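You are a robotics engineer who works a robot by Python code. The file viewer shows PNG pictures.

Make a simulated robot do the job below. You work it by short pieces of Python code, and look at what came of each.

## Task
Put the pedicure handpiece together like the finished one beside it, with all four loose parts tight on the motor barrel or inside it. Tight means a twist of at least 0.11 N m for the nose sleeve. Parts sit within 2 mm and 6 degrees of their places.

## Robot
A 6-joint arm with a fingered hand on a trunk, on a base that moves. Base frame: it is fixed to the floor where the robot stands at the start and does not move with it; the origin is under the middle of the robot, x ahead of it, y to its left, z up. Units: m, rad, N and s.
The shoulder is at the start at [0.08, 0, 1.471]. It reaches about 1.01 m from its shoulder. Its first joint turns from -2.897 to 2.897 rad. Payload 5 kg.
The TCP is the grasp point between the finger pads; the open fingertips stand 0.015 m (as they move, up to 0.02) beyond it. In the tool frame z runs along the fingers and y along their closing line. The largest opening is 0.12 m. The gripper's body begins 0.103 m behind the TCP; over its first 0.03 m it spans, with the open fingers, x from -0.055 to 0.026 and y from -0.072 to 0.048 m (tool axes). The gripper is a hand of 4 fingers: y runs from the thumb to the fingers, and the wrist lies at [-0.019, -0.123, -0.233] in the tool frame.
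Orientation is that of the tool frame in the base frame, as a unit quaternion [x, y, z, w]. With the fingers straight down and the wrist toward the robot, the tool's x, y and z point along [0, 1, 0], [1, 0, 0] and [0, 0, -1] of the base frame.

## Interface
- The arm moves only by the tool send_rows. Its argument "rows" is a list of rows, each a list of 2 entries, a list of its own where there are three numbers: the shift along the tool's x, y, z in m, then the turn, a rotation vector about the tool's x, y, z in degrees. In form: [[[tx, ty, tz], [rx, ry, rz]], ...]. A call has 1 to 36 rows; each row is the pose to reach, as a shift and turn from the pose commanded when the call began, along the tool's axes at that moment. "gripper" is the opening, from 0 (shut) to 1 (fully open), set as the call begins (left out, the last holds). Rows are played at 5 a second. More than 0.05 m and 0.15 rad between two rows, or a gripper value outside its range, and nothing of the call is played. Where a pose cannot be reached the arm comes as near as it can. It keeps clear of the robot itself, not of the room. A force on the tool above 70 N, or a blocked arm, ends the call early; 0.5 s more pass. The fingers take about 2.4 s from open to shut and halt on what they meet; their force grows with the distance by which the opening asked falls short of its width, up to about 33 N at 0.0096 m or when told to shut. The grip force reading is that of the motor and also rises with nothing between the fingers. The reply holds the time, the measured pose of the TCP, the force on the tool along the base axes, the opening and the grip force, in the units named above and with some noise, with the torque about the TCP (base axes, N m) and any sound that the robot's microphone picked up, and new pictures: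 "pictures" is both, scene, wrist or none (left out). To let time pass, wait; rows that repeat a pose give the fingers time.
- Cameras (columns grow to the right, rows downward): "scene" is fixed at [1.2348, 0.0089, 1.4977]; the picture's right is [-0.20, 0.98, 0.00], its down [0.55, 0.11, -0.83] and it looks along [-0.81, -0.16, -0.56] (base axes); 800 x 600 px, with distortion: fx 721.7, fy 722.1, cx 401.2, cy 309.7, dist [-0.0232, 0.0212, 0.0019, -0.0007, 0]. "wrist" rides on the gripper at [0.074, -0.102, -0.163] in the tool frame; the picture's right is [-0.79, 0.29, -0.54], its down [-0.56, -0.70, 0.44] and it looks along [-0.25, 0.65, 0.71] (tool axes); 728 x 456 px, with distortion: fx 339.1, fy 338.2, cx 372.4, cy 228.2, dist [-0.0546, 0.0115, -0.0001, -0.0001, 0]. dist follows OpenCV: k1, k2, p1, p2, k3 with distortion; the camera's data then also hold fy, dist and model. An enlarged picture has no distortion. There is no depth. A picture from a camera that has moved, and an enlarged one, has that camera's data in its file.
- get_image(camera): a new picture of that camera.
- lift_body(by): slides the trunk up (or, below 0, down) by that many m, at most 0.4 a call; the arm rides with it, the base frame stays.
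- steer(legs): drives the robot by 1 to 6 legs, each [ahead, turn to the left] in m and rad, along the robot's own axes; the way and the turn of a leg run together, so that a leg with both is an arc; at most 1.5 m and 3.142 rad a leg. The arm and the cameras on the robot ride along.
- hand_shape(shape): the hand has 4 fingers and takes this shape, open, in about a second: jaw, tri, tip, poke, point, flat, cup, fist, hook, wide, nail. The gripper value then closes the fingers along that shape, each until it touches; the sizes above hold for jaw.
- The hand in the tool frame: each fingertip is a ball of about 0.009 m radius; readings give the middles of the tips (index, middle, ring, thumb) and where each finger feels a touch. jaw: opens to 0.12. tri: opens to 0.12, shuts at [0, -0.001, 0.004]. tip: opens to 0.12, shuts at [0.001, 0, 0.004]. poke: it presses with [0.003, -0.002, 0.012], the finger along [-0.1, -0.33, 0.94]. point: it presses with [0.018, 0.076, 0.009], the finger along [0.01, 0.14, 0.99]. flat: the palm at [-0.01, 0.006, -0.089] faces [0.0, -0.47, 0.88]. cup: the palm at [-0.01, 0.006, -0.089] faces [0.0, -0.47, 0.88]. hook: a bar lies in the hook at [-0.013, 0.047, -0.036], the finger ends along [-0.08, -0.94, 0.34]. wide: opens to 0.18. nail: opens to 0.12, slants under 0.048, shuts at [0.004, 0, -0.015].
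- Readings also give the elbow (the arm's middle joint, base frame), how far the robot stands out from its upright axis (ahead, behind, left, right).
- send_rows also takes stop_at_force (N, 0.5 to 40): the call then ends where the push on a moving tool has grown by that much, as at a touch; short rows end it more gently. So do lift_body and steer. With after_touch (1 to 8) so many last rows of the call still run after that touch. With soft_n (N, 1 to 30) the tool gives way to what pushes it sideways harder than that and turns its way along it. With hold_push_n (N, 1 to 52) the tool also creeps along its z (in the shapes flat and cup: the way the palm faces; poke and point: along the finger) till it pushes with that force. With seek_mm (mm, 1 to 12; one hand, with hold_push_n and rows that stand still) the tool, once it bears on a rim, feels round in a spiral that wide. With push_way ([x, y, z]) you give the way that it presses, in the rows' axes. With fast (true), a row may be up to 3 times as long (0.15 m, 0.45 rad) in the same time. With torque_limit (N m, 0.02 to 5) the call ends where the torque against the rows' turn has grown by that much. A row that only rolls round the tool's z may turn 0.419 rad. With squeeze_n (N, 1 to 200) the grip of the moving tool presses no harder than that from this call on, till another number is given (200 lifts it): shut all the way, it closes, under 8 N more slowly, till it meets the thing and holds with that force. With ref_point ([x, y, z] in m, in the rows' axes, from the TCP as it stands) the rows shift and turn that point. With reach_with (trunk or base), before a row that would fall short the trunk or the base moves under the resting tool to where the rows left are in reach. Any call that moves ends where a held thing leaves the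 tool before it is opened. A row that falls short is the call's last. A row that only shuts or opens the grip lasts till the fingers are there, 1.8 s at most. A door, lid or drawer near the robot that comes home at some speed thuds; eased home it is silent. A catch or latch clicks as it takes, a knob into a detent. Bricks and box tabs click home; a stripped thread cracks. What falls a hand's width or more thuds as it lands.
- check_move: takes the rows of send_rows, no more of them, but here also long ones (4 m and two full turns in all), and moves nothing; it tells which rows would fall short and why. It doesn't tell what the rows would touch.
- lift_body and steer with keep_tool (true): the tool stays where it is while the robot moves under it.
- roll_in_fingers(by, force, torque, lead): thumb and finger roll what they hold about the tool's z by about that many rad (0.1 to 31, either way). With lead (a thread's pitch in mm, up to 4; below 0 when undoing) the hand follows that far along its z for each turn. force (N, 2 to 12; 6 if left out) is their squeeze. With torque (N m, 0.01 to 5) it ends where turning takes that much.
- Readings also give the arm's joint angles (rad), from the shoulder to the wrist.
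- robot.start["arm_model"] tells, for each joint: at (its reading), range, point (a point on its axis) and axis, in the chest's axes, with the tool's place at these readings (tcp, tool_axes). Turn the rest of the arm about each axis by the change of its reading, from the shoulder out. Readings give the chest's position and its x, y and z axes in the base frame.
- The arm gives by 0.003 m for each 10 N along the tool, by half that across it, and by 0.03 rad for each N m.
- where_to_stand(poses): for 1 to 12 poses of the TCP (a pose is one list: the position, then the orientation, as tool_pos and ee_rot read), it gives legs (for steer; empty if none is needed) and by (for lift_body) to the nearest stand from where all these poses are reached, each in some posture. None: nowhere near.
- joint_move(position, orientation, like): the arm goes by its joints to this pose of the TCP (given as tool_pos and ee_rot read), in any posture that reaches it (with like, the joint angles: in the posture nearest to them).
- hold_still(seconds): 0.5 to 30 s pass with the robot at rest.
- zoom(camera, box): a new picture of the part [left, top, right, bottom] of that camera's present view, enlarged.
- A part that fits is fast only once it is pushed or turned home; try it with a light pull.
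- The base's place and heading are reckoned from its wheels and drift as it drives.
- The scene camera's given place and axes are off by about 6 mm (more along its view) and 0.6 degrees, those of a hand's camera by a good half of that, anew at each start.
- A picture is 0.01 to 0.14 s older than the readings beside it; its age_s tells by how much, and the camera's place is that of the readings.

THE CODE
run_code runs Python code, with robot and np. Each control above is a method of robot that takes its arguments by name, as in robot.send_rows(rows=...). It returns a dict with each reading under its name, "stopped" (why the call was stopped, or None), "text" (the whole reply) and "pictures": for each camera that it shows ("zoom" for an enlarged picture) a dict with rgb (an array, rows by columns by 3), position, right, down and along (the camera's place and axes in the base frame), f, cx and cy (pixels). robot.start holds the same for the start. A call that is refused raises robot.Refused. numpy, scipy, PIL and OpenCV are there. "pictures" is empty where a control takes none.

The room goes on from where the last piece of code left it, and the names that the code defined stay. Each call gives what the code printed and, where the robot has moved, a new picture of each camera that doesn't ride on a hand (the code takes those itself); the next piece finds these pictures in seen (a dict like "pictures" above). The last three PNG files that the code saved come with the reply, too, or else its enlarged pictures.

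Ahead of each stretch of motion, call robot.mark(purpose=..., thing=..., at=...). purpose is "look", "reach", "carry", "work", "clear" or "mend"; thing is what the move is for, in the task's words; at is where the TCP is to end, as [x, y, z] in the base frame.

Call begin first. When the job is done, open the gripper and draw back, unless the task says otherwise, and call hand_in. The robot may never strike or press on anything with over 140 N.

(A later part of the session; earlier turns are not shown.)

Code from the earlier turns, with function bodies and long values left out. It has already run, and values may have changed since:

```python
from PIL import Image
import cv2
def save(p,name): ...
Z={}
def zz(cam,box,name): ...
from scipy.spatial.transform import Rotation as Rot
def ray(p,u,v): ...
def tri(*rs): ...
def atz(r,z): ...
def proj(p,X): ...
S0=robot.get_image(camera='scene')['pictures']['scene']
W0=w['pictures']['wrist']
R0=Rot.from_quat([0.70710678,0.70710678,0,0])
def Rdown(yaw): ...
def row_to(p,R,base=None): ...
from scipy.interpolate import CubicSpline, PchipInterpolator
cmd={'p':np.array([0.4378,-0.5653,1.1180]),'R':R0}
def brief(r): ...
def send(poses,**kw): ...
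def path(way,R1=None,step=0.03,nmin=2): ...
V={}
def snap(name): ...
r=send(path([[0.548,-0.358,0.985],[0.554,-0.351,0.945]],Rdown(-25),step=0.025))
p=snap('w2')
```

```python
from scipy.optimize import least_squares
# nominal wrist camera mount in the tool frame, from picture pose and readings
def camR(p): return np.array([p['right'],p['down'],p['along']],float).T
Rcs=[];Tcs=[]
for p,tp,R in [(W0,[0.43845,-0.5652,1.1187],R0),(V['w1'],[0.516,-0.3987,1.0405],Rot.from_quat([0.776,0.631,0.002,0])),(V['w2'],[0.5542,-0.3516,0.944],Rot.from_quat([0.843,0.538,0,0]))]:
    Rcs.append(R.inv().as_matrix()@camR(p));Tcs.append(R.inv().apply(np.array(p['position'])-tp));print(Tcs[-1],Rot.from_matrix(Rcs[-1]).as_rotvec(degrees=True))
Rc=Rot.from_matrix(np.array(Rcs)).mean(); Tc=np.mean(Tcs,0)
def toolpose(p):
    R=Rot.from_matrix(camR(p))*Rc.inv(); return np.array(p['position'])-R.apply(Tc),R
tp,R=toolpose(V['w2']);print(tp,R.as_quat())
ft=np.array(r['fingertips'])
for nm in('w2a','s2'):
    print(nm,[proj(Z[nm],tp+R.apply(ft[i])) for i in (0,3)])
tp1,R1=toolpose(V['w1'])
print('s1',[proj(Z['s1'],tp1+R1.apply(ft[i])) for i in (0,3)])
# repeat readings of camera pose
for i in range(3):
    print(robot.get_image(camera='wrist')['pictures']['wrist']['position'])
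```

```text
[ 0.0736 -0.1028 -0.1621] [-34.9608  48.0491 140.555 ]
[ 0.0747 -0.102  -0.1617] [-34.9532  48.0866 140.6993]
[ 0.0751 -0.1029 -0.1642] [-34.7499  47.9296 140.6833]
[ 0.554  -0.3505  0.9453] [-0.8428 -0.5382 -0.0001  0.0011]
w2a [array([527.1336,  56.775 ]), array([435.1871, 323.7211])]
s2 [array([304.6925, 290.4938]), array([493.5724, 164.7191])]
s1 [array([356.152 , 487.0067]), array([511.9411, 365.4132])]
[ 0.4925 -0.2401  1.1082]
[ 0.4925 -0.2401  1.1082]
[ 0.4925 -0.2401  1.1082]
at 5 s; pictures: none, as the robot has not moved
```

```python
Tc=np.array([0.0742,-0.1023,-0.1628])
Rc=Rot.from_matrix(camR(W0)); Rc=R0.inv()*Rc
obs=[] # (point name, picture, u, v, sigma px)
def add(pic,dct,sig=1.5):
    for k,(u,v) in dct.items(): obs.append((k,pic,u,v,sig))
add(Z['b'],{'sp':(464,139),'ma':(243,155),'ba':(138,398),'sc-':(122,286),'sc+':(653,327),'k++':(577,325),'k+-':(142,289),'k-+':(611,239),'k--':(189,207),'t-+':(710,306),'t++':(685,376),'t+-':(65,326),'t--':(104,259)})
add(Z['a'],{'fs':(165,217)})
add(Z['c'],{'sp':(204,227),'ma':(310,294),'ba':(395,79),'sc-':(360,371),'sc+':(121,242),'k++':(169,225),'k+-':(358,331),'k-+':(127,263),'k--':(328,368),'t-+':(85,250),'t++':(117,221),'t+-':(386,366),'t--':(366,397),'fs':(557,138)})
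add(Z['w1a'],{'sp':(340.5,143),'ma':(557,210),'sc-':(620,304),'sc+':(104,172),'k++':(197,108),'k+-':(606,223),'k-+':(154,232),'k--':(587,338),'t-+':(37,214),'t++':(76,117),'t+-':(656,271),'t--':(644,360)})
add(Z['w1b'],{'ba':(332,78),'fs':(624,138),'B++':(163,54),'B-+':(125,175),'S+':(77,146),'T++':(56,113),'T-+':(36,167),'sign':(471,170)})
add(Z['w2a'],{'sp':(386,213),'sc+':(111,275),'k++':(190,190),'k-+':(192,336),'t-+':(59,337),'t++':(62,223)})
add(Z['w2b'],{'ba':(528,112),'B++':(222,106),'B-+':(228,306),'S+':(114,267),'T++':(67,220),'T-+':(63,314),'sign':(606,197)})
add(Z['c'],{'B++':(330,74),'B-+':(279,121),'T++':(270,101),'T-+':(249,122)},2)
# SIFT matches between wrist views
def sift_matches(p,q):
    s=cv2.SIFT_create(contrastThreshold=0.02)
    def g(x):
        im=cv2.cvtColor(np.asarray(x['rgb']).astype(np.uint8),cv2.COLOR_RGB2GRAY);return cv2.resize(im,None,fx=2,fy=2,interpolation=cv2.INTER_CUBIC)
    k1,d1=s.detectAndCompute(g(p),None);k2,d2=s.detectAndCompute(g(q),None)
    m=cv2.BFMatcher().knnMatch(d1,d2,k=2);out=[]
    for x,y in m:
        if x.distance<0.7*y.distance:
            u=(np.array(k1[x.queryIdx].pt)-0.75)/2;v=(np.array(k2[x.trainIdx].pt)-0.75)/2
            if np.linalg.norm(u-v)<5: continue
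            X,e=tri(ray(p,*u),ray(q,*v))
            if (X-p['position'])@p['along']>0.1 and np.linalg.norm(proj(p,X)-u)<2: out.append((u,v))
    return out
SM=[]
for n1,n2 in[('w0','w1'),('w1','w2'),('w0','w2')]:
    m=sift_matches(V[n1],V[n2]);print(n1,n2,len(m));SM+=[(V[n1],u,V[n2],v) for u,v in m]
def iswrist(p): return np.linalg.norm(np.array(p['position'])-S0['position'])>1e-3
def corr(p,x):
    q=dict(p);q.pop('rgb',None);C=Rot.from_matrix(camR(p))
    if iswrist(p):
        R=C*Rc.inv(); pos=np.array(p['position'])+R.apply(x[0:3]); C=C*Rot.from_rotvec(x[3:6])
    else:
        pos=np.array(p['position'])+x[6:9]; C=C*Rot.from_rotvec(x[9:12])
    M=C.as_matrix();q.update(position=pos,right=M[:,0],down=M[:,1],along=M[:,2]);return q
tipobs=[] # (picture, wrist picture at the same time, tip in tool frame,u,v,sigma)
tipobs+=[(Z['w2a'],V['w2'],ft[0],511,65,4),(Z['s2'],V['w2'],ft[3],532,140,4),(Z['s2'],V['w2'],ft[0],346,274,4),(Z['s1'],V['w1'],ft[3],552,342,4),(Z['s1'],V['w1'],ft[0],403,471,4)]
def fit(usetips=True):
    names=sorted({o[0] for o in obs})
    X0=np.array([tri(*[ray(o[1],o[2],o[3]) for o in obs if o[0]==n])[0] for n in names])
    pics={id(o[1]):o[1] for o in obs}
    for t in tipobs: pics[id(t[0])]=t[0]
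    for m in SM: pics[id(m[0])]=m[0];pics[id(m[2])]=m[2]
    def und(p,u):
        o,d=ray(p,*u);return camR(p).T@d
    SMd=[(id(p),und(p,u),id(q),und(q,v)) for p,u,q,v in SM]
    def res(x):
        C={k:corr(p,x) for k,p in pics.items()};Xs=x[12:].reshape(-1,3);e=[]
        Ms={k:camR(p) for k,p in C.items()}
        for n,p,u,v,s in obs: e+=list((proj(C[id(p)],Xs[names.index(n)])-[u,v])/s)
        if usetips:
            for p,wp,t,u,v,s in tipobs:
                tp,R=toolpose(wp);e+=list((proj(C[id(p)],tp+R.apply(t))-[u,v])/s)
        for i,d1,j,d2 in SMd:
            bl=C[j]['position']-C[i]['position'];a1=Ms[i]@d1;a2=Ms[j]@d2
            n1=np.cross(bl,a1);n2=np.cross(bl,a2)
            e.append(n1@a2/np.sqrt(n1@n1+n2@n2)*339/0.4)
        e+=list(x[0:3]/0.003)+list(x[3:6]/0.005)+list(x[6:9]/0.007)+list(x[9:12]/0.009)
        return np.array(e)
    s=least_squares(res,np.r_[np.zeros(12),X0.ravel()],loss='soft_l1',x_scale=0.001)
    cov=np.linalg.inv(s.jac.T@s.jac)
    print('cal',s.x[:12]*1000,'\nsd ',np.sqrt(np.diag(cov))[:12]*1000,'\nrms',np.sqrt(np.mean(s.fun[:2*len(obs)]**2)), 'tips',s.fun[2*len(obs):2*len(obs)+2*len(tipobs)] if usetips else '')
    return s.x[:12],dict(zip(names,s.x[12:].reshape(-1,3)))
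for ut in(False,True):
    cal,PT=fit(ut)
    for k in('sp','ma','ba','fs','k++','k--','t++','T++','B++'):print(k,PT[k])
```

```text
w0 w1 198
w1 w2 186
w0 w2 62
cal [ 6.7382 -1.3222 -0.0865  2.7538  1.5952  7.0348 11.1146 -1.1423  9.5365 -9.005   7.1119 -1.0377] 
sd  [1.673  1.0146 2.9505 1.5415 2.3908 1.1605 5.2567 3.0696 5.3026 6.0001 3.5723 5.0257] 
rms 0.6142438970438765 tips 
sp [ 0.5606 -0.344   0.9043]
ma [ 0.5662 -0.3947  0.8959]
ba [ 0.6823 -0.3584  0.9345]
fs [ 0.6884 -0.444   0.9635]
k++ [ 0.5739 -0.3179  0.8662]
k-- [ 0.5519 -0.4193  0.8651]
t++ [ 0.5692 -0.296   0.851 ]
T++ [ 0.6894 -0.2931  0.8524]
B++ [ 0.705  -0.3148  0.8847]
cal [  1.8215  -0.7515  -3.1532   0.1911  -1.9037   4.9858  11.7372  -7.07    13.9469  -6.534    7.7683 -15.9792] 
sd  [0.9128 0.7137 0.9254 1.5035 1.6047 1.1847 5.3418 3.2884 4.973  6.2644 3.8163 5.9739] 
rms 0.8429700145987943 tips [ 3.8104  0.3337 -3.8935  1.8309 -3.8101 -1.2167 -1.6324  2.5342 -2.5247 -0.0077]
sp [ 0.5591 -0.3486  0.9062]
ma [ 0.5652 -0.3995  0.8971]
ba [ 0.6813 -0.3629  0.9357]
fs [ 0.6886 -0.4488  0.964 ]
k++ [ 0.5719 -0.3222  0.8682]
k-- [ 0.5508 -0.4242  0.866 ]
t++ [ 0.5672 -0.3003  0.8532]
T++ [ 0.6878 -0.2972  0.8535]
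B++ [ 0.7035 -0.3189  0.886 ]
at 5 s; pictures: none, as the robot has not moved
```

```python
def rel(cal):
    s2=corr(Z['s2'],cal);w2=corr(Z['w2a'],cal)
    I,e1=tri(ray(s2,346,274),ray(w2,511,65));Sx,e2=tri(ray(s2,434,349),ray(w2,386,213))
    tp,R=toolpose(V['w2'])
    print('index',I,e1,'nominal',tp+R.apply(ft[0]),'spindle',Sx,e2,'spindle by index',Sx-I+tp+R.apply(ft[0]))
    o,d=ray(s2,532,140);T=I+R.apply(ft[3]-ft[0]);print('thumb pred px',proj(s2,T))
rel(np.zeros(12));rel(cal)
p=zz('wrist',[345,225,425,300],'i2')
p=zz('scene',[195,315,275,375],'i3')
```

```text
index [ 0.5741 -0.3542  0.944 ] [0.0009, 0.0009] nominal [ 0.5779 -0.3608  0.9406] spindle [ 0.5557 -0.3465  0.9106] [0.0008, 0.0008] spindle by index [ 0.5595 -0.3531  0.9072]
thumb pred px [529.6994 146.3952]
index [ 0.5779 -0.3576  0.94  ] [0.0002, 0.0002] nominal [ 0.5779 -0.3608  0.9406] spindle [ 0.5587 -0.3493  0.9056] [0.0002, 0.0002] spindle by index [ 0.5587 -0.3525  0.9062]
thumb pred px [530.4938 151.554 ]
i2 (453, 728, 3) {'position': array([ 0.4925, -0.2401,  1.1082]), 'right': array([-0.0709, -0.8383,  0.5405]), 'down': array([-0.8719, -0.2111, -0.4418]), 'along': array([ 0.4845, -0.5027, -0.7159]), 'f': 2037.5, 'cx': 287.7, 'cy': 19.4, 'age_s': 0.046}
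i3 (602, 800, 3) {'position': array([1.2348, 0.0089, 1.4977]), 'right': array([-0.1977,  0.9803,  0.    ]), 'down': array([ 0.548 ,  0.1105, -0.8291]), 'along': array([-0.8128, -0.1639, -0.559 ]), 'f': 7198.1, 'cx': 2058.9, 'cy': -50.3, 'age_s': 0.053}
at 5 s; pictures: i2.png, i3.png
```

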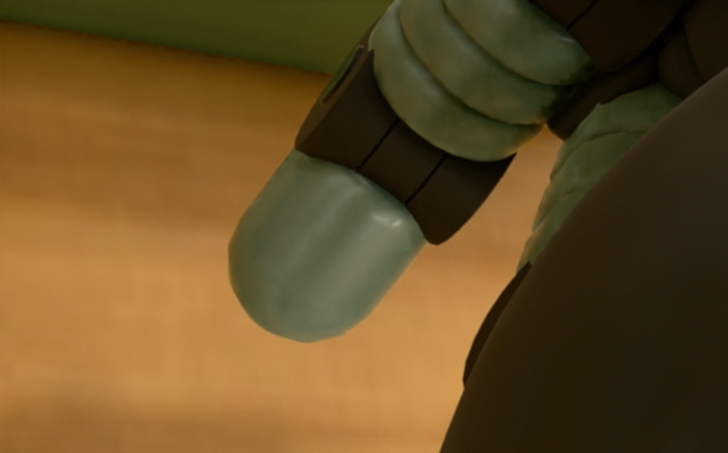

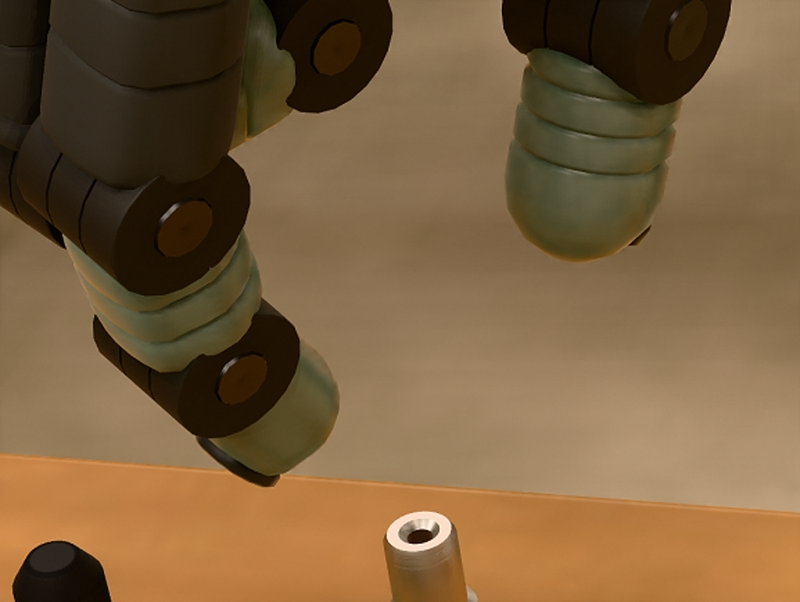

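```python
tp,R=toolpose(V['w2']);print(tp,cmd['p'])
off=cmd['p']-tp
tgt=np.array([0.559,-0.3528,0.9045])+off
r=send(path([tgt+[0,0,0.015],tgt],step=0.015),gripper=0.2); brief(r)
p=snap('w3');print(toolpose(p)[0])
zz('wrist',[300,235,460,335],'w3a')
zz('scene',[165,325,298,425],'s3')
```

```text
[ 0.5538 -0.35    0.945 ] [ 0.554 -0.351  0.945]
{'t': 6.8, 'stopped': None, 'tool_pos': [0.5596, -0.3551, 0.9057], 'ee_rot': [0.843, 0.538, 0.0, 0.0], 'contact_force': [0.4, -0.4, -0.1], 'ft_torque': [-0.01, 0.02, 0.0], 'opening': 0.0217, 'gripper_force': 0.1, 'fingertips': [[0.001, 0.0215, 0.0051], [-0.012, -0.004, -0.0549], [-0.0335, -0.0083, -0.0661], [0.0004, -0.0214, 0.0035]]}
[ 0.5593 -0.3556  0.9045]
w3a (453, 728, 3) {'position': array([ 0.4981, -0.2455,  1.0676]), 'right': array([-0.0701, -0.8374,  0.5421]), 'down': array([-0.8722, -0.2122, -0.4405]), 'along': array([ 0.4839, -0.5037, -0.7156]), 'f': 1518.4, 'cx': 329.3, 'cy': -30.7, 'age_s': 0.044}
s3 (602, 800, 3) {'position': array([1.2348, 0.0089, 1.4977]), 'right': array([-0.1977,  0.9803,  0.    ]), 'down': array([ 0.548 ,  0.1105, -0.8291]), 'along': array([-0.8128, -0.1639, -0.559 ]), 'f': 4330.6, 'cx': 1419.3, 'cy': -90.6, 'age_s': 0.051}
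at 7 s; pictures: scene, w3.png, w3a.png, s3.png
```

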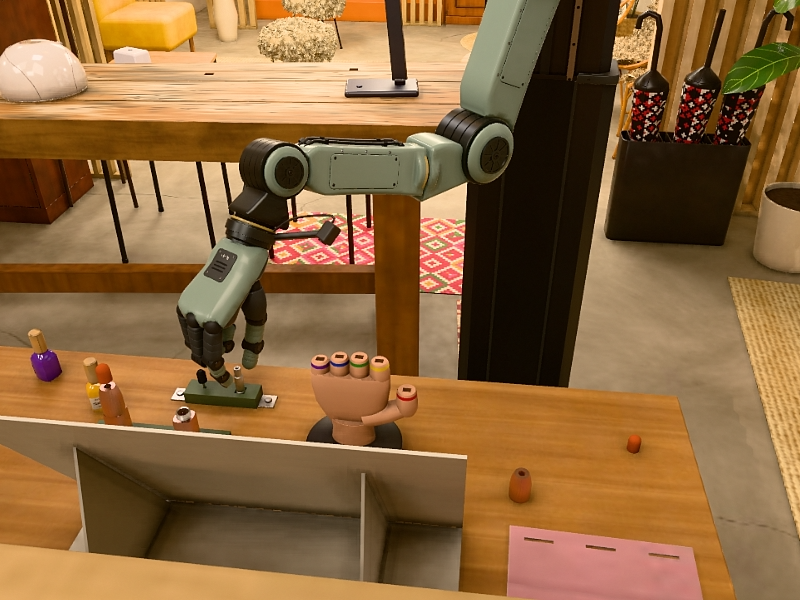

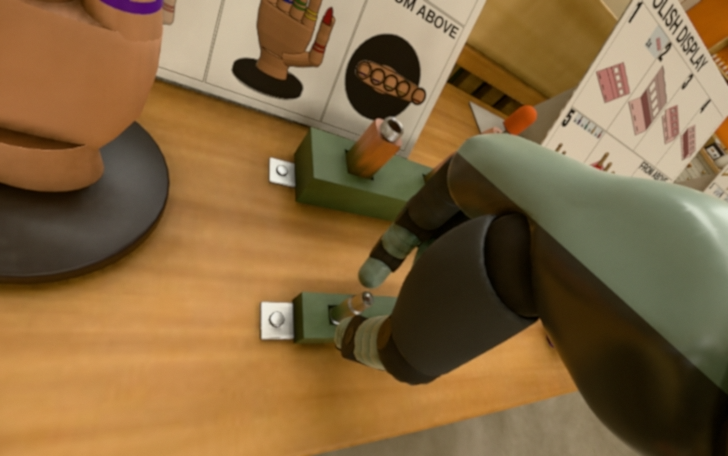

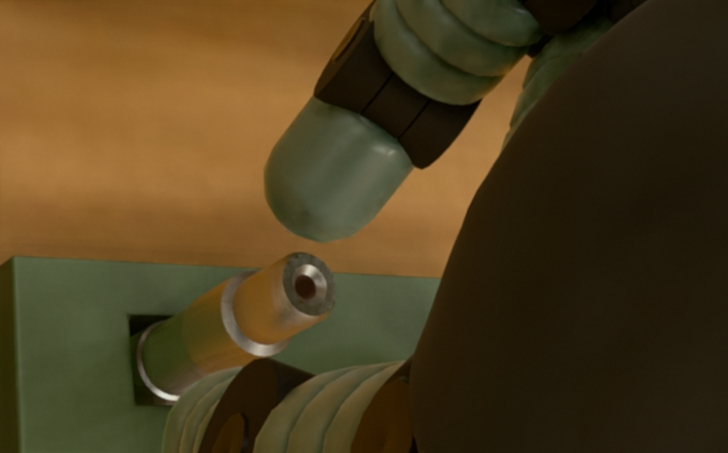

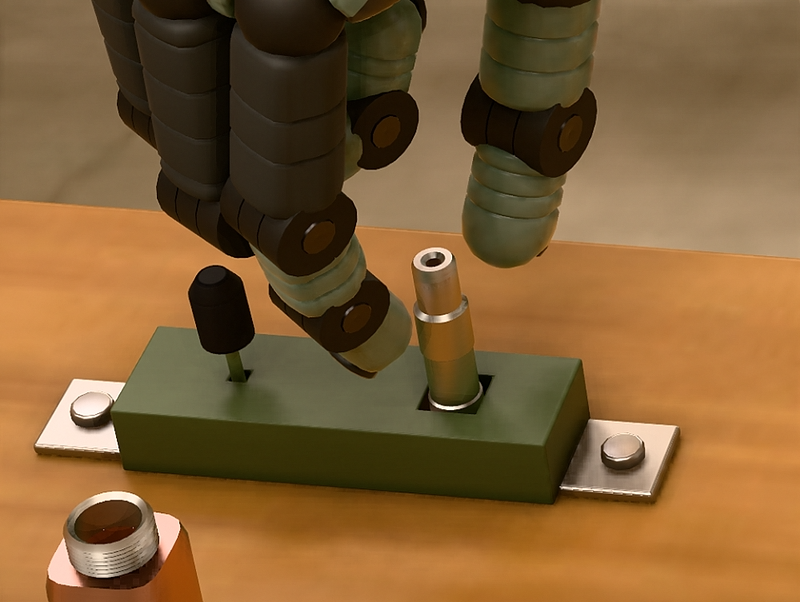

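```python
ft3=np.array(r['fingertips'])
for cc in (np.zeros(12),cal):
    s_=corr(Z['s3'],cc);w_=corr(Z['w3a'],cc);tp,R=toolpose(V['w3'])
    I,e1=tri(ray(s_,371,331),ray(w_,323,182));Sx,e2=tri(ray(s_,434,259),ray(w_,309,284))
    print('index',R.inv().apply(I-tp),e1,'spindle top in tool (by index)',R.inv().apply(Sx-I)+ft3[0],e2,'thumb pred',proj(s_,I+R.apply(ft3[3]-ft3[0])))
    print('spindle base by index', tp+R.apply(R.inv().apply(Sx-I)+ft3[0]))
```

```text
index [0.0067 0.0128 0.0003] [0.0014, 0.0014] spindle top in tool (by index) [ 0.0011  0.0021 -0.0021] [0.0014, 0.0014] thumb pred [509.1861 220.4144]
spindle base by index [ 0.5617 -0.3556  0.9066]
index [0.0055 0.0175 0.0049] [0.001, 0.001] spindle top in tool (by index) [ 0.0007  0.0016 -0.002 ] [0.0009, 0.0009] thumb pred [508.9871 223.8878]
spindle base by index [ 0.5611 -0.3556  0.9065]
at 7 s; pictures: none, as the robot has not moved
```

```python
t=cmd['p']+cmd['R'].apply([0,0.0015,0])
r=send([(t,cmd['R'])]*6,gripper=0.0,squeeze_n=12); print(r['text'])
p=snap('w4');print(toolpose(p)[0])
zz('wrist',[300,235,460,335],'w4a')
zz('scene',[165,325,298,425],'s4')
```

```text
t: 8.4
tool_pos: [0.5606, -0.3563, 0.9048]
ee_rot: [0.843, 0.538, 0.0, 0.0]
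contact_force: [1.7, 0.5, -0.2]
mean force: [0.12, -0.03, 0.33]
ft_torque: [0.02, 0.0, 0.01]
opening: 0.0042
gripper_force: 11.8
shape: tip
fingertips: [[0.0028, 0.0095, 0.0049], [-0.011, -0.0052, -0.0623], [-0.0334, -0.0077, -0.0721], [0.0002, -0.0133, 0.0027]]
touch: [[0.0022, 0.0034, 0.0053], -, -, [0.0012, -0.0063, 0.0026]]
joint angles: [0.728, 0.267, 0.0, 1.564, 0.185, -1.211, -0.302]
elbow: [0.188, -0.0977, 1.0872]
joints allow a turn about the tool's z of: [2.443, -1.745]
trunk travel left (down, up): [-0.75, 0.09]
robot x, y, heading: [-0.0025, 0.0006, -0.002]
stands out: [0.614, 0.296, 0.338, 0.424]
chest position: [-0.0007, -0.0003, 1.47]
chest axes: [[1.0, 0.0, -0.0001], [0.0, 1.0, 0.0001], [0.0001, -0.0001, 1.0]]
[ 0.5606 -0.3559  0.9033]
w4a (453, 728, 3) {'position': array([ 0.4989, -0.2457,  1.0662]), 'right': array([-0.0712, -0.8372,  0.5422]), 'down': array([-0.8711, -0.2127, -0.4429]), 'along': array([ 0.4861, -0.5038, -0.7141]), 'f': 1518.4, 'cx': 329.3, 'cy': -30.7, 'age_s': 0.042}
s4 (602, 800, 3) {'position': array([1.2348, 0.0089, 1.4977]), 'right': array([-0.1977,  0.9803,  0.    ]), 'down': array([ 0.548 ,  0.1105, -0.8291]), 'along': array([-0.8128, -0.1639, -0.559 ]), 'f': 4330.6, 'cx': 1419.3, 'cy': -90.6, 'age_s': 0.048}
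at 8 s; pictures: scene, w4.png, w4a.png, s4.png
```

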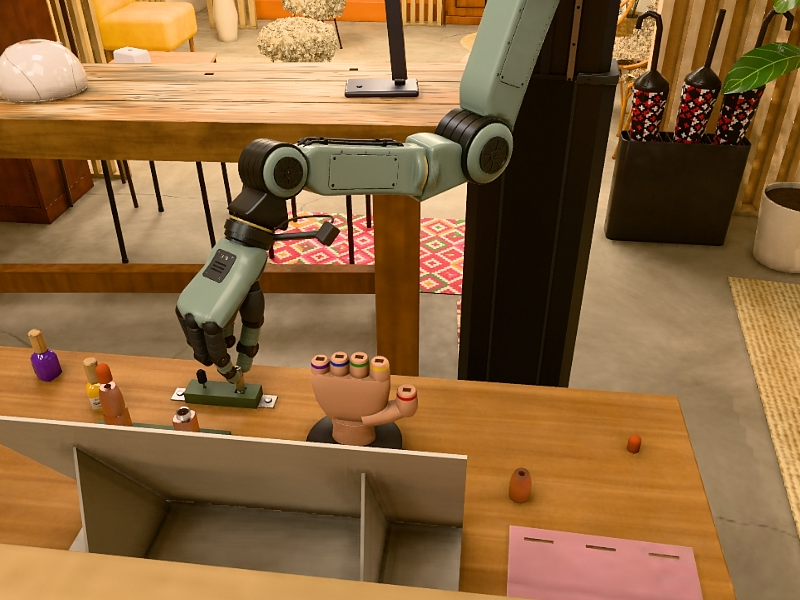

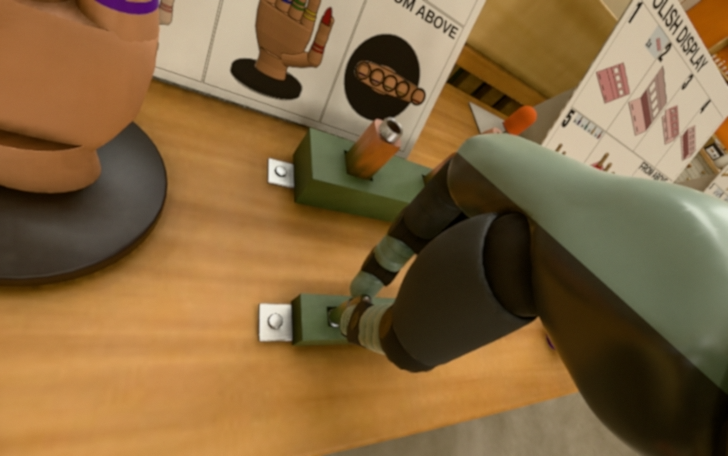

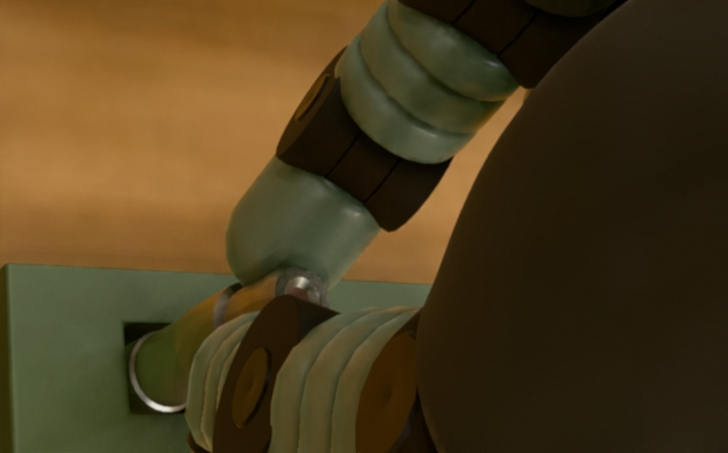

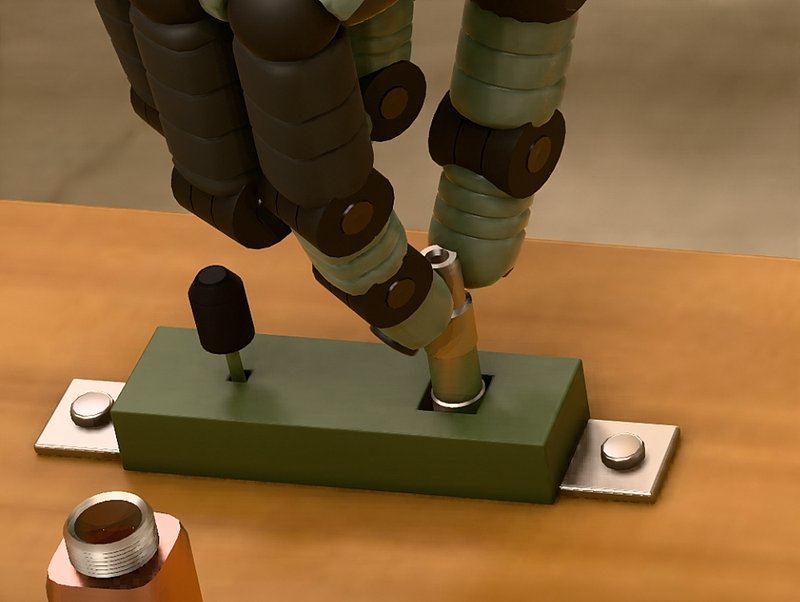

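```python
robot.mark(purpose='carry',thing='spindle into the motor barrel',at=[0.683,-0.369,0.96])
c0=cmd['p'].copy()
ps=[(c0+[0,0,dz],cmd['R']) for dz in(0.002,0.006,0.012,0.020,0.030)]
pts=np.array([c0+[0,0,0.030],c0+[0.008,-0.001,0.06],[0.61,-0.360,1.003],[0.66,-0.366,1.01],[0.6825,-0.368,1.003]])
s=np.r_[0,np.cumsum(np.linalg.norm(np.diff(pts,axis=0),axis=1))];f=PchipInterpolator(s/s[-1],pts)
ts=np.cumsum([12,15,18,20,20,20,20,18,15,12,8,5,2]);ts=ts/ts[-1]
ps+=[(f(t),cmd['R']) for t in ts]
r=send(ps); print(r['text'])
p=snap('w5');print(toolpose(p)[0])
zz('wrist',[270,250,430,350],'w5a')
zz('scene',[110,335,243,435],'s5')
```

```text
t: 12.3
tool_pos: [0.6815, -0.3672, 1.0024]
ee_rot: [0.843, 0.538, 0.0, 0.0]
contact_force: [0.0, 0.0, -0.7]
ft_torque: [0.0, -0.02, 0.01]
opening: 0.0045
gripper_force: 12.0
shape: tip
fingertips: [[0.0028, 0.0095, 0.0049], [-0.0123, -0.0021, -0.07], [-0.0334, -0.0052, -0.0784], [0.0, -0.0135, 0.0034]]
touch: [[0.0033, 0.0031, 0.0054], -, -, [0.0024, -0.0068, 0.0028]]
joint angles: [0.606, 0.581, 0.0, 1.354, 0.105, -1.3, -0.164]
elbow: [0.2882, -0.1454, 1.1496]
joints allow a turn about the tool's z of: [1.745, -1.222]
trunk travel left (down, up): [-0.75, 0.09]
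robot x, y, heading: [-0.0025, 0.0006, -0.002]
stands out: [0.736, 0.296, 0.338, 0.437]
chest position: [-0.0007, -0.0003, 1.47]
chest axes: [[1.0, 0.0, -0.0002], [0.0, 1.0, 0.0001], [0.0002, -0.0001, 1.0]]
[ 0.6824 -0.3685  1.0028]
w5a (453, 728, 3) {'position': array([ 0.6215, -0.2585,  1.1661]), 'right': array([-0.07  , -0.8377,  0.5415]), 'down': array([-0.873 , -0.2113, -0.4396]), 'along': array([ 0.4828, -0.5035, -0.7166]), 'f': 1511.9, 'cx': 465.3, 'cy': -97.6, 'age_s': 0.019}
s5 (602, 800, 3) {'position': array([1.2348, 0.0089, 1.4977]), 'right': array([-0.1977,  0.9803,  0.    ]), 'down': array([ 0.548 ,  0.1105, -0.8291]), 'along': array([-0.8128, -0.1639, -0.559 ]), 'f': 4319.8, 'cx': 1747.1, 'cy': -149.5, 'age_s': 0.026}
at 12 s; pictures: scene, w5.png, w5a.png, s5.png
```

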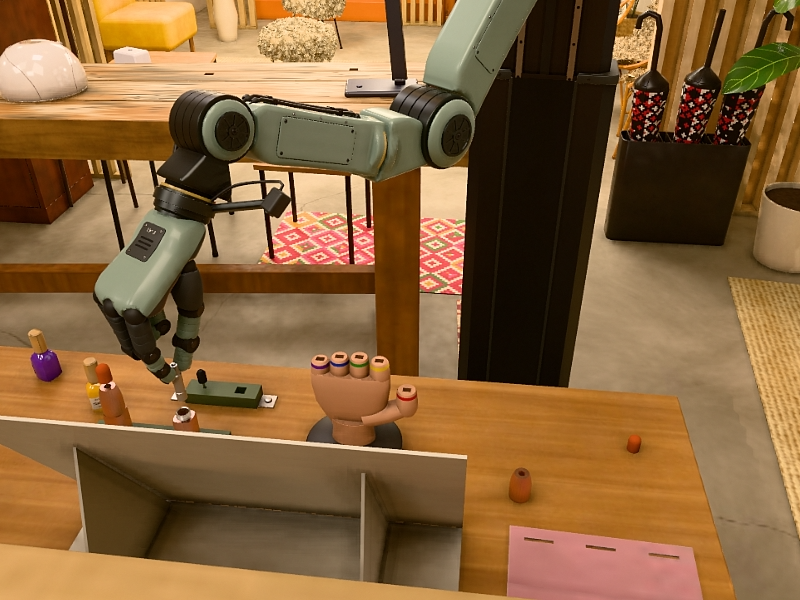

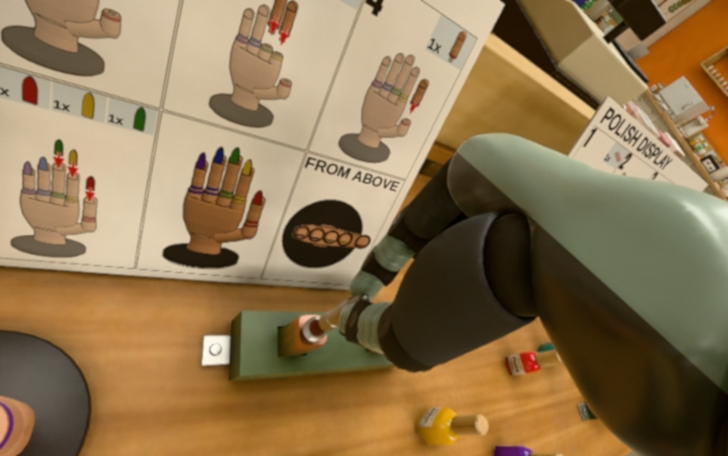

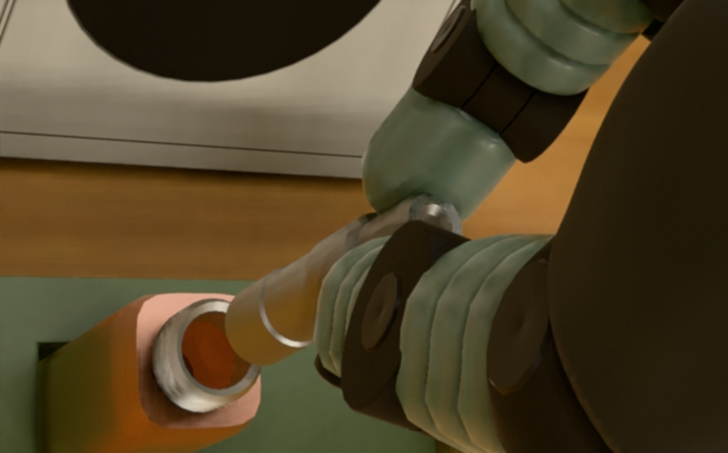

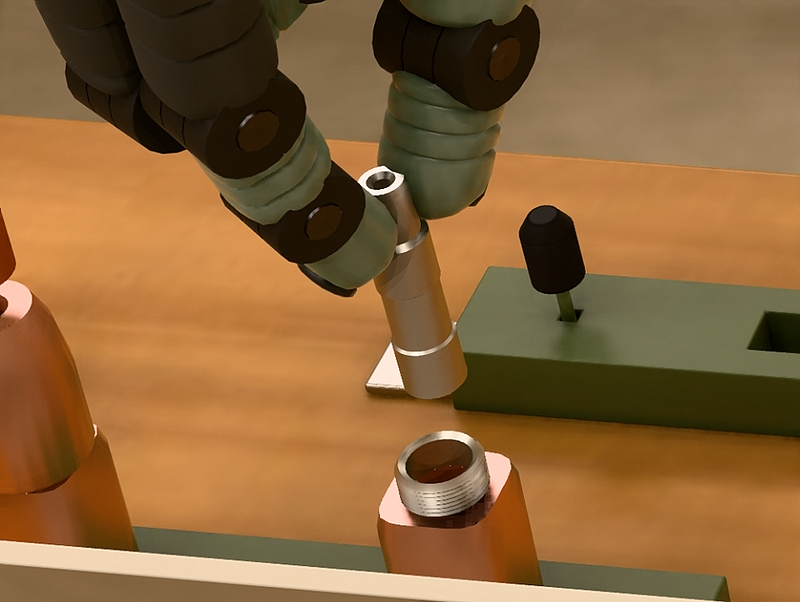

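```python
def crop(p,box,scale,name=None):
    l,t,r_,b_=box
    im=np.asarray(p['rgb']).astype(np.uint8)[t:b_,l:r_]
    im=cv2.resize(im,None,fx=scale,fy=scale,interpolation=cv2.INTER_CUBIC)
    q=dict(p);q['rgb']=im;q['f']=p['f']*scale;q['cx']=(p['cx']-l+0.5)*scale-0.5;q['cy']=(p['cy']-t+0.5)*scale-0.5
    if name: Z[name]=q;save(q,name+'.png')
    return q
def circ(C,rad,ax=(0,0,1),n=48):
    ax=np.array(ax,float);ax/=np.linalg.norm(ax);e1=np.cross(ax,[1,0,0]);e1/=np.linalg.norm(e1);e2=np.cross(ax,e1)
    return [np.array(C)+rad*(np.cos(t)*e1+np.sin(t)*e2) for t in np.linspace(0,2*np.pi,n,endpoint=False)]
def overlay(p,circles,name,cc=None,gain=1.0):
    q=corr(p,cal if cc is None else cc);im=np.clip(np.asarray(p['rgb']).astype(float)*gain,0,255).astype(np.uint8).copy()
    for cs in circles:
        for X in circ(*cs):
            u=proj(q,X);cv2.circle(im,(int(round(u[0]*8)),int(round(u[1]*8))),8,(0,255,255),-1,cv2.LINE_AA,3)
    Image.fromarray(im).save(name+'.png')
s_=corr(Z['s5'],cal);w_=corr(Z['w5a'],cal);tp,R=toolpose(V['w5'])
top,e=tri(ray(s_,381,180),ray(w_,434,214));print('top',top,e)
bot,e=tri(ray(s_,436,376),ray(w_,256,331));print('bot',bot,e)
bar,e=tri(ray(s_,441,460),ray(w_,220,347));print('bar',bar,e)
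ax=top-bot;L=np.linalg.norm(ax);ax/=L;print(ax,L,tp)
cs=[(top,0.0043,ax),(bot,0.006,ax),(bot+ax*0.011,0.006,ax),(top-ax*0.013,0.006,ax),(bar,0.0063),(bar,0.008)]
overlay(crop(Z['s5'],[300,150,580,540],2),cs,'o1')
overlay(crop(Z['w5a'],[130,170,490,440],3),cs,'o2',gain=1.3)
```

```text
top [ 0.6825 -0.3622  1.0055] [0.0003, 0.0003]
bot [ 0.6792 -0.3609  0.9549] [0.0005, 0.0005]
bar [ 0.6812 -0.363   0.9351] [0.0003, 0.0003]
[ 0.066  -0.0239  0.9975] 0.050782325144139835 [ 0.6824 -0.3685  1.0028]
at 12 s; pictures: o1.png, o2.png
```

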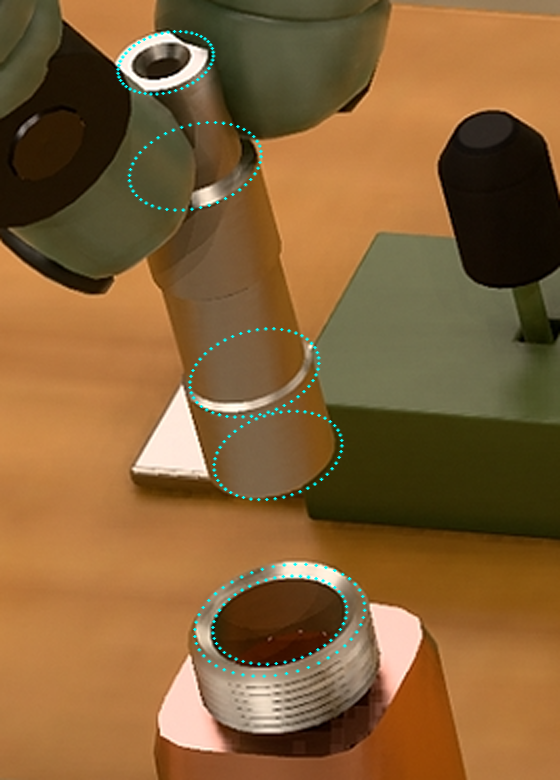

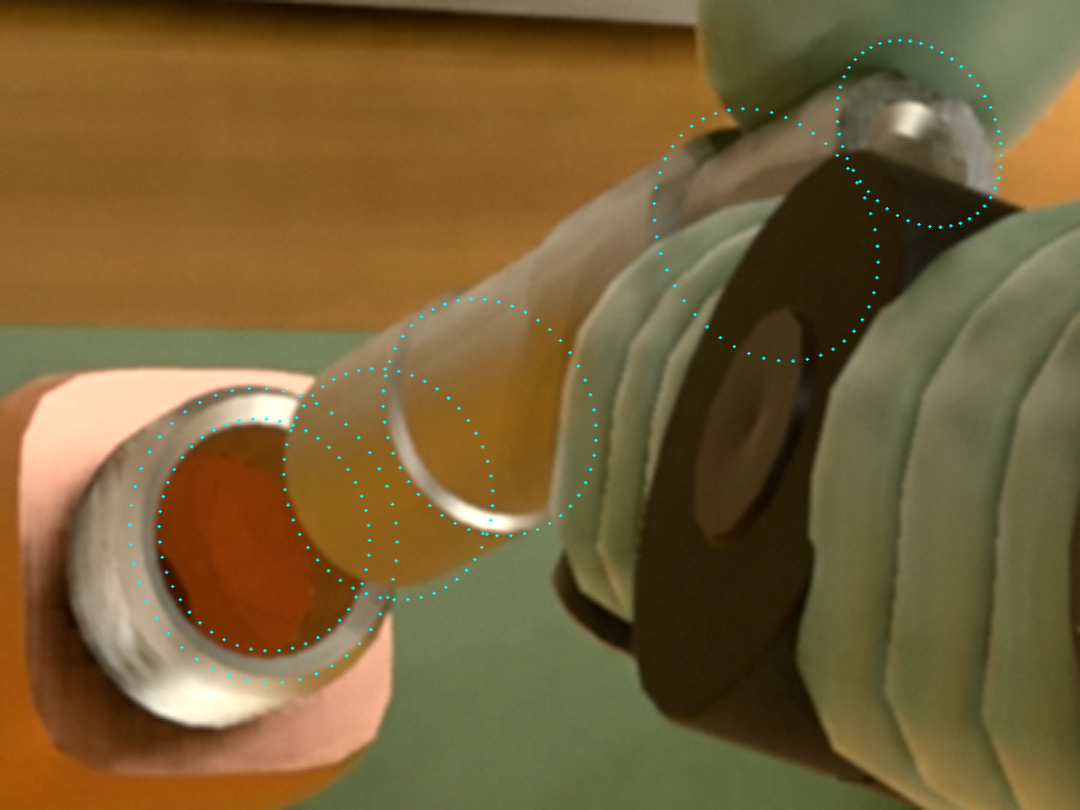

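```python
top,e=tri(ray(s_,381,181),ray(w_,434,220));print('top',top,e)
bot,e=tri(ray(s_,435,377),ray(w_,255,329));print('bot',bot,e)
bar,e=tri(ray(s_,441,460),ray(w_,220,348));print('bar',bar,e)
ax=top-bot;L=np.linalg.norm(ax);ax/=L;print(ax,L,np.degrees(np.arccos(ax[2])))
dR=Rot.from_rotvec(np.cross(ax,[0,0,1]))
# TCP in the calibrated picture frame is offset from the reading; use the tip contact as pivot reference
tcp_vis=top+R.apply([-0.0025,0.0018,0.002])
bot_new=bar+[0,0,0.004]
tcp_new=bot_new+dR.apply(tcp_vis-bot)
delta=tcp_new-tcp_vis;print('delta',delta)
tgt=tp+delta;Rt=dR*R
print(tgt,cmd['p'],(cmd['R'].inv()*R).as_rotvec(degrees=True))
Rt=dR*cmd['R']
r=send(path([tgt],Rt,step=0.006)+[(tgt,Rt)]); brief(r)
p=snap('w6');print(toolpose(p)[0])
zz('wrist',[280,265,400,340],'w6a')
zz('scene',[125,345,258,445],'s6')
```

```text
top [ 0.682  -0.3626  1.0048] [0.0003, 0.0003]
bot [ 0.6795 -0.3609  0.9549] [0.0006, 0.0006]
bar [ 0.6811 -0.3631  0.9349] [0.0003, 0.0003]
[ 0.0495 -0.0333  0.9982] 0.050028250168671136 3.420258940571334
delta [-0.0008 -0.0006 -0.0157]
[ 0.6816 -0.3691  0.9871] [ 0.6825 -0.368   1.003 ] [ 0.2309  0.0413 -0.0555]
{'t': 13.4, 'stopped': None, 'tool_pos': [0.6824, -0.3689, 0.9871], 'ee_rot': [0.843, 0.537, 0.013, 0.027], 'contact_force': [-0.4, -0.3, -0.1], 'ft_torque': [-0.05, -0.01, 0.01], 'opening': 0.0045, 'gripper_force': 12.3, 'fingertips': [[0.0028, 0.0095, 0.0049], [-0.0123, -0.0021, -0.07], [-0.0334, -0.0052, -0.0784], [0.0, -0.0135, 0.0034]]}
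[ 0.6817 -0.3685  0.9863]
w6a (453, 728, 3) {'position': array([ 0.6122, -0.2531,  1.1422]), 'right': array([-0.0995, -0.819 ,  0.5651]), 'down': array([-0.8484, -0.2269, -0.4783]), 'along': array([ 0.52  , -0.527 , -0.6722]), 'f': 2014.1, 'cx': 558.4, 'cy': -219.3, 'age_s': 0.051}
s6 (602, 800, 3) {'position': array([1.2348, 0.0089, 1.4977]), 'right': array([-0.1977,  0.9803,  0.    ]), 'down': array([ 0.548 ,  0.1105, -0.8291]), 'along': array([-0.8128, -0.1639, -0.559 ]), 'f': 4325.1, 'cx': 1658.4, 'cy': -210.3, 'age_s': 0.024}
at 13 s; pictures: scene, w6.png, w6a.png, s6.png
```

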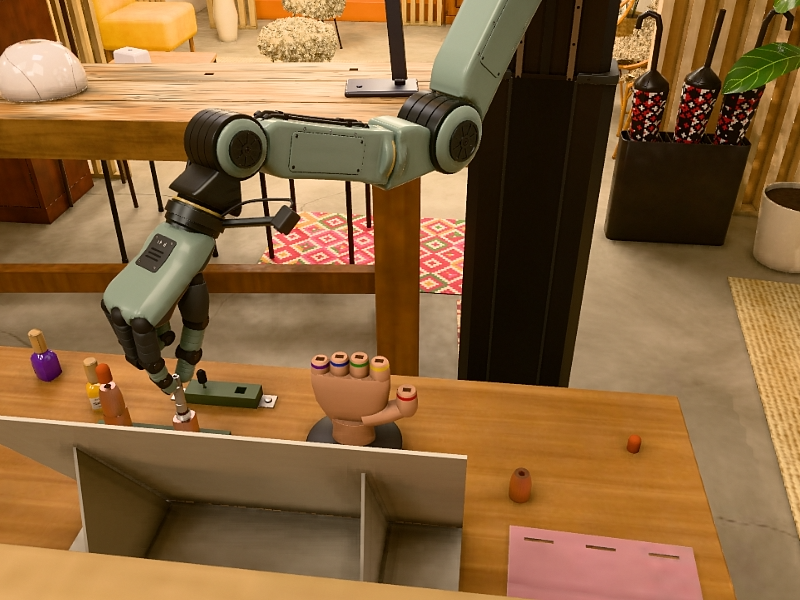

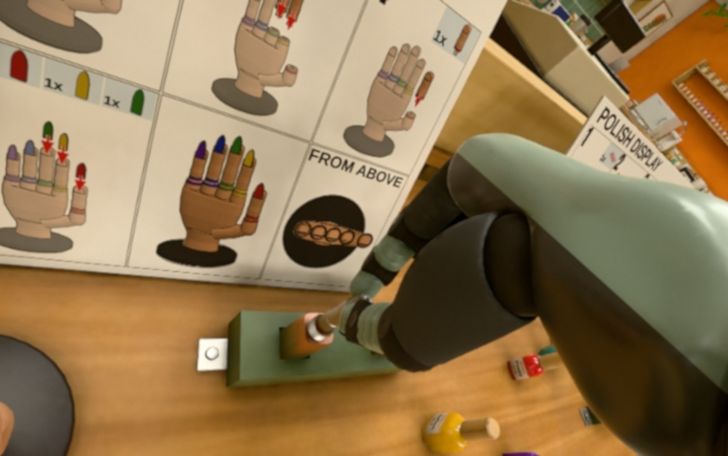

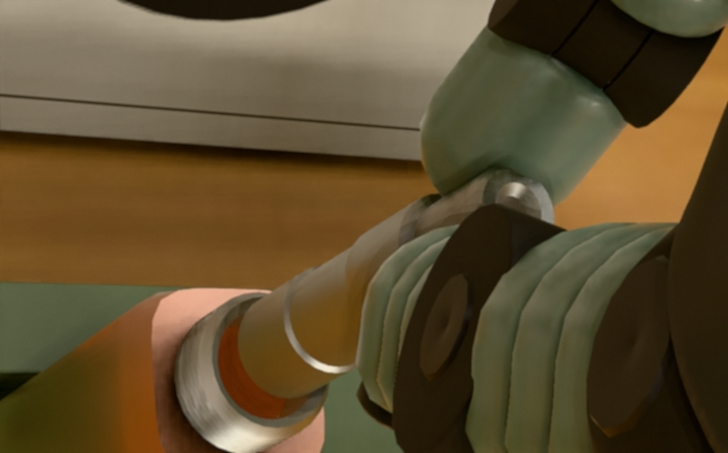

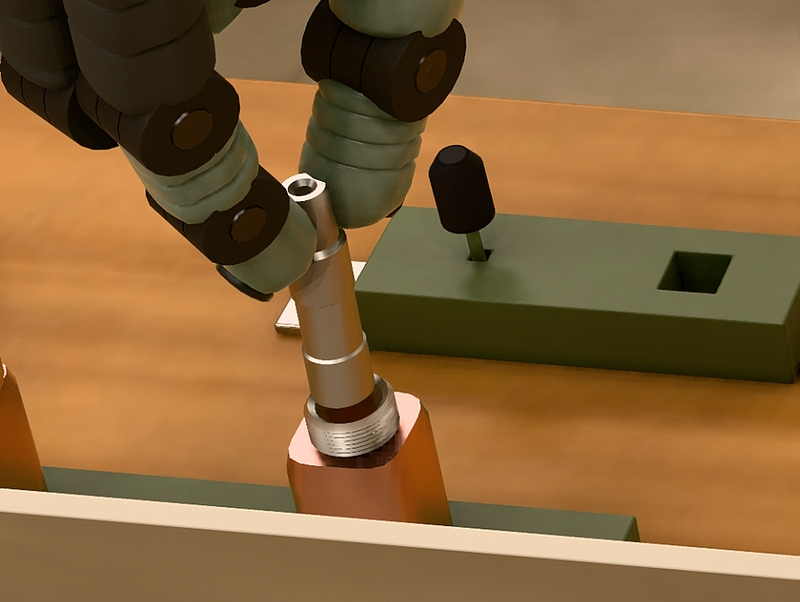

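```python
s_=corr(Z['s6'],cal);w_=corr(Z['w6a'],cal);tp,R=toolpose(V['w6'])
top,e=tri(ray(s_,304,187),ray(w_,518,203));print('top',top,e)
bot,e=tri(ray(s_,343,386),ray(w_,283,349));print('bot',bot,e)
bar,e=tri(ray(s_,351,400),ray(w_,269,359));print('bar',bar,e)
ax=top-bot;L=np.linalg.norm(ax);ax/=L;print(ax,L,tp)
cs=[(top,0.0043,ax),(bot,0.0058,ax),(bot+ax*0.011,0.0058,ax),(bar,0.0064),(bar,0.008)]
overlay(crop(Z['s6'],[250,160,450,480],3),cs,'o1')
overlay(crop(Z['w6a'],[160,160,570,453],2.5),cs,'o2',gain=1.3)
```

```text
top [ 0.6812 -0.3629  0.9881] [0.0005, 0.0005]
bot [ 0.6813 -0.3631  0.9382] [0.0007, 0.0007]
bar [ 0.681  -0.3626  0.9347] [0.0002, 0.0002]
[-0.0011  0.0039  1.    ] 0.04989211603459221 [ 0.6817 -0.3685  0.9863]
at 13 s; pictures: o1.png, o2.png
```

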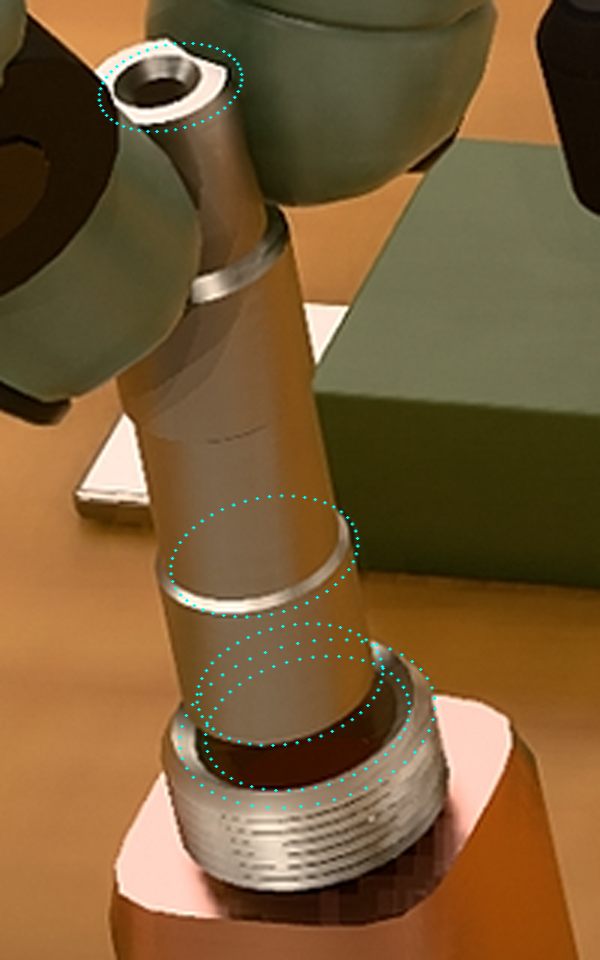

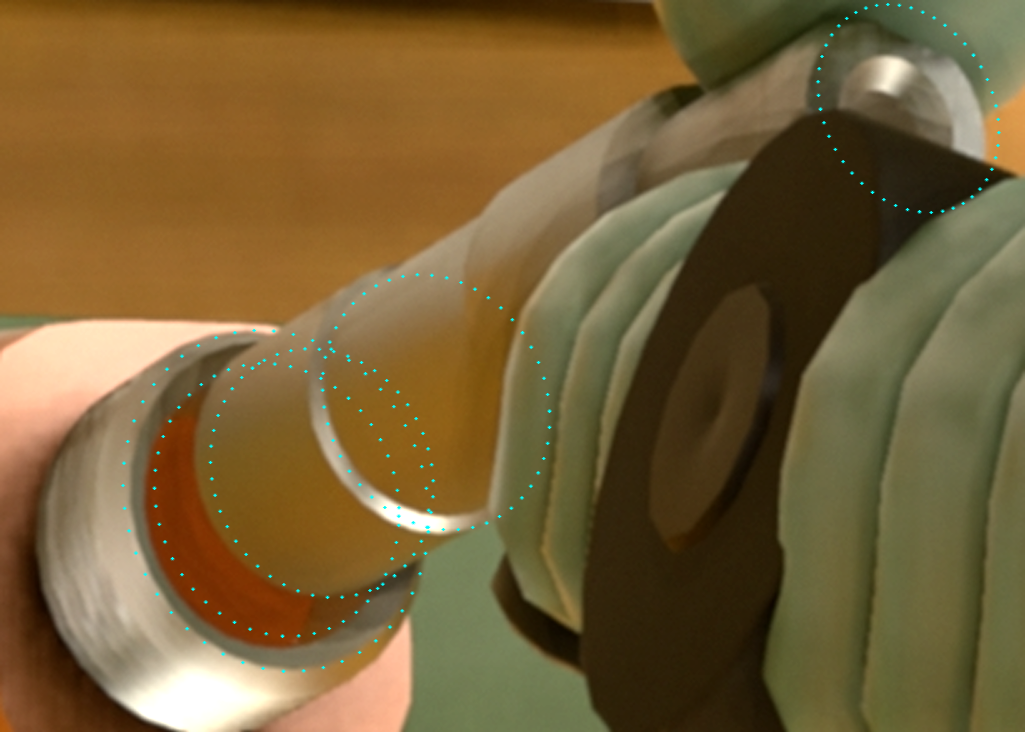

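```python
c0=cmd['p']+[-0.0003,0.0004,0]
ps=[(c0+[0,0,-dz],cmd['R']) for dz in [0.001,0.003,0.005,0.008,0.012,0.016,0.020,0.023,0.026,0.028,0.030,0.032,0.034,0.036]]
r=send(ps,stop_at_force=5); print(r['text'])
p=snap('w7');print(toolpose(p)[0])
zz('wrist',[280,265,400,340],'w7a')
zz('scene',[90,350,223,450],'s7')
```

```text
t: 16.7
tool_pos: [0.6813, -0.3692, 0.9591]
ee_rot: [0.842, 0.538, 0.013, 0.028]
contact_force: [0.1, -0.1, 1.0]
ft_torque: [0.0, -0.01, -0.02]
opening: 0.0049
gripper_force: 12.1
shape: tip
fingertips: [[0.002, 0.0105, 0.0055], [-0.0123, -0.0021, -0.07], [-0.0334, -0.0052, -0.0784], [0.0014, -0.012, 0.0037]]
touch: [[0.002, 0.0037, 0.0046], -, -, [0.0021, -0.0046, 0.003]]
joint angles: [0.609, 0.515, 0.0, 1.311, 0.115, -1.127, -0.187]
elbow: [0.2681, -0.1357, 1.1355]
joints allow a turn about the tool's z of: [1.745, -1.222]
trunk travel left (down, up): [-0.75, 0.09]
robot x, y, heading: [-0.0025, 0.0006, -0.002]
stands out: [0.73, 0.296, 0.338, 0.434]
chest position: [-0.0012, -0.0001, 1.47]
chest axes: [[1.0, 0.0, 0.0002], [0.0, 1.0, 0.0], [-0.0002, 0.0, 1.0]]
stopped in row 14: the force on the tool changed by as much as was asked; the commanded pose now lies on the row's line, as far along as the tool got
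[ 0.6811 -0.3684  0.9573]
w7a (453, 728, 3) {'position': array([ 0.6112, -0.2529,  1.113 ]), 'right': array([-0.1007, -0.8188,  0.5652]), 'down': array([-0.8472, -0.2273, -0.4802]), 'along': array([ 0.5216, -0.5272, -0.6708]), 'f': 2014.1, 'cx': 558.4, 'cy': -219.3, 'age_s': 0.039}
s7 (602, 800, 3) {'position': array([1.2348, 0.0089, 1.4977]), 'right': array([-0.1977,  0.9803,  0.    ]), 'down': array([ 0.548 ,  0.1105, -0.8291]), 'along': array([-0.8128, -0.1639, -0.559 ]), 'f': 4319.8, 'cx': 1867.4, 'cy': -239.3, 'age_s': 0.046}
at 17 s; pictures: scene, w7.png, w7a.png, s7.png
```

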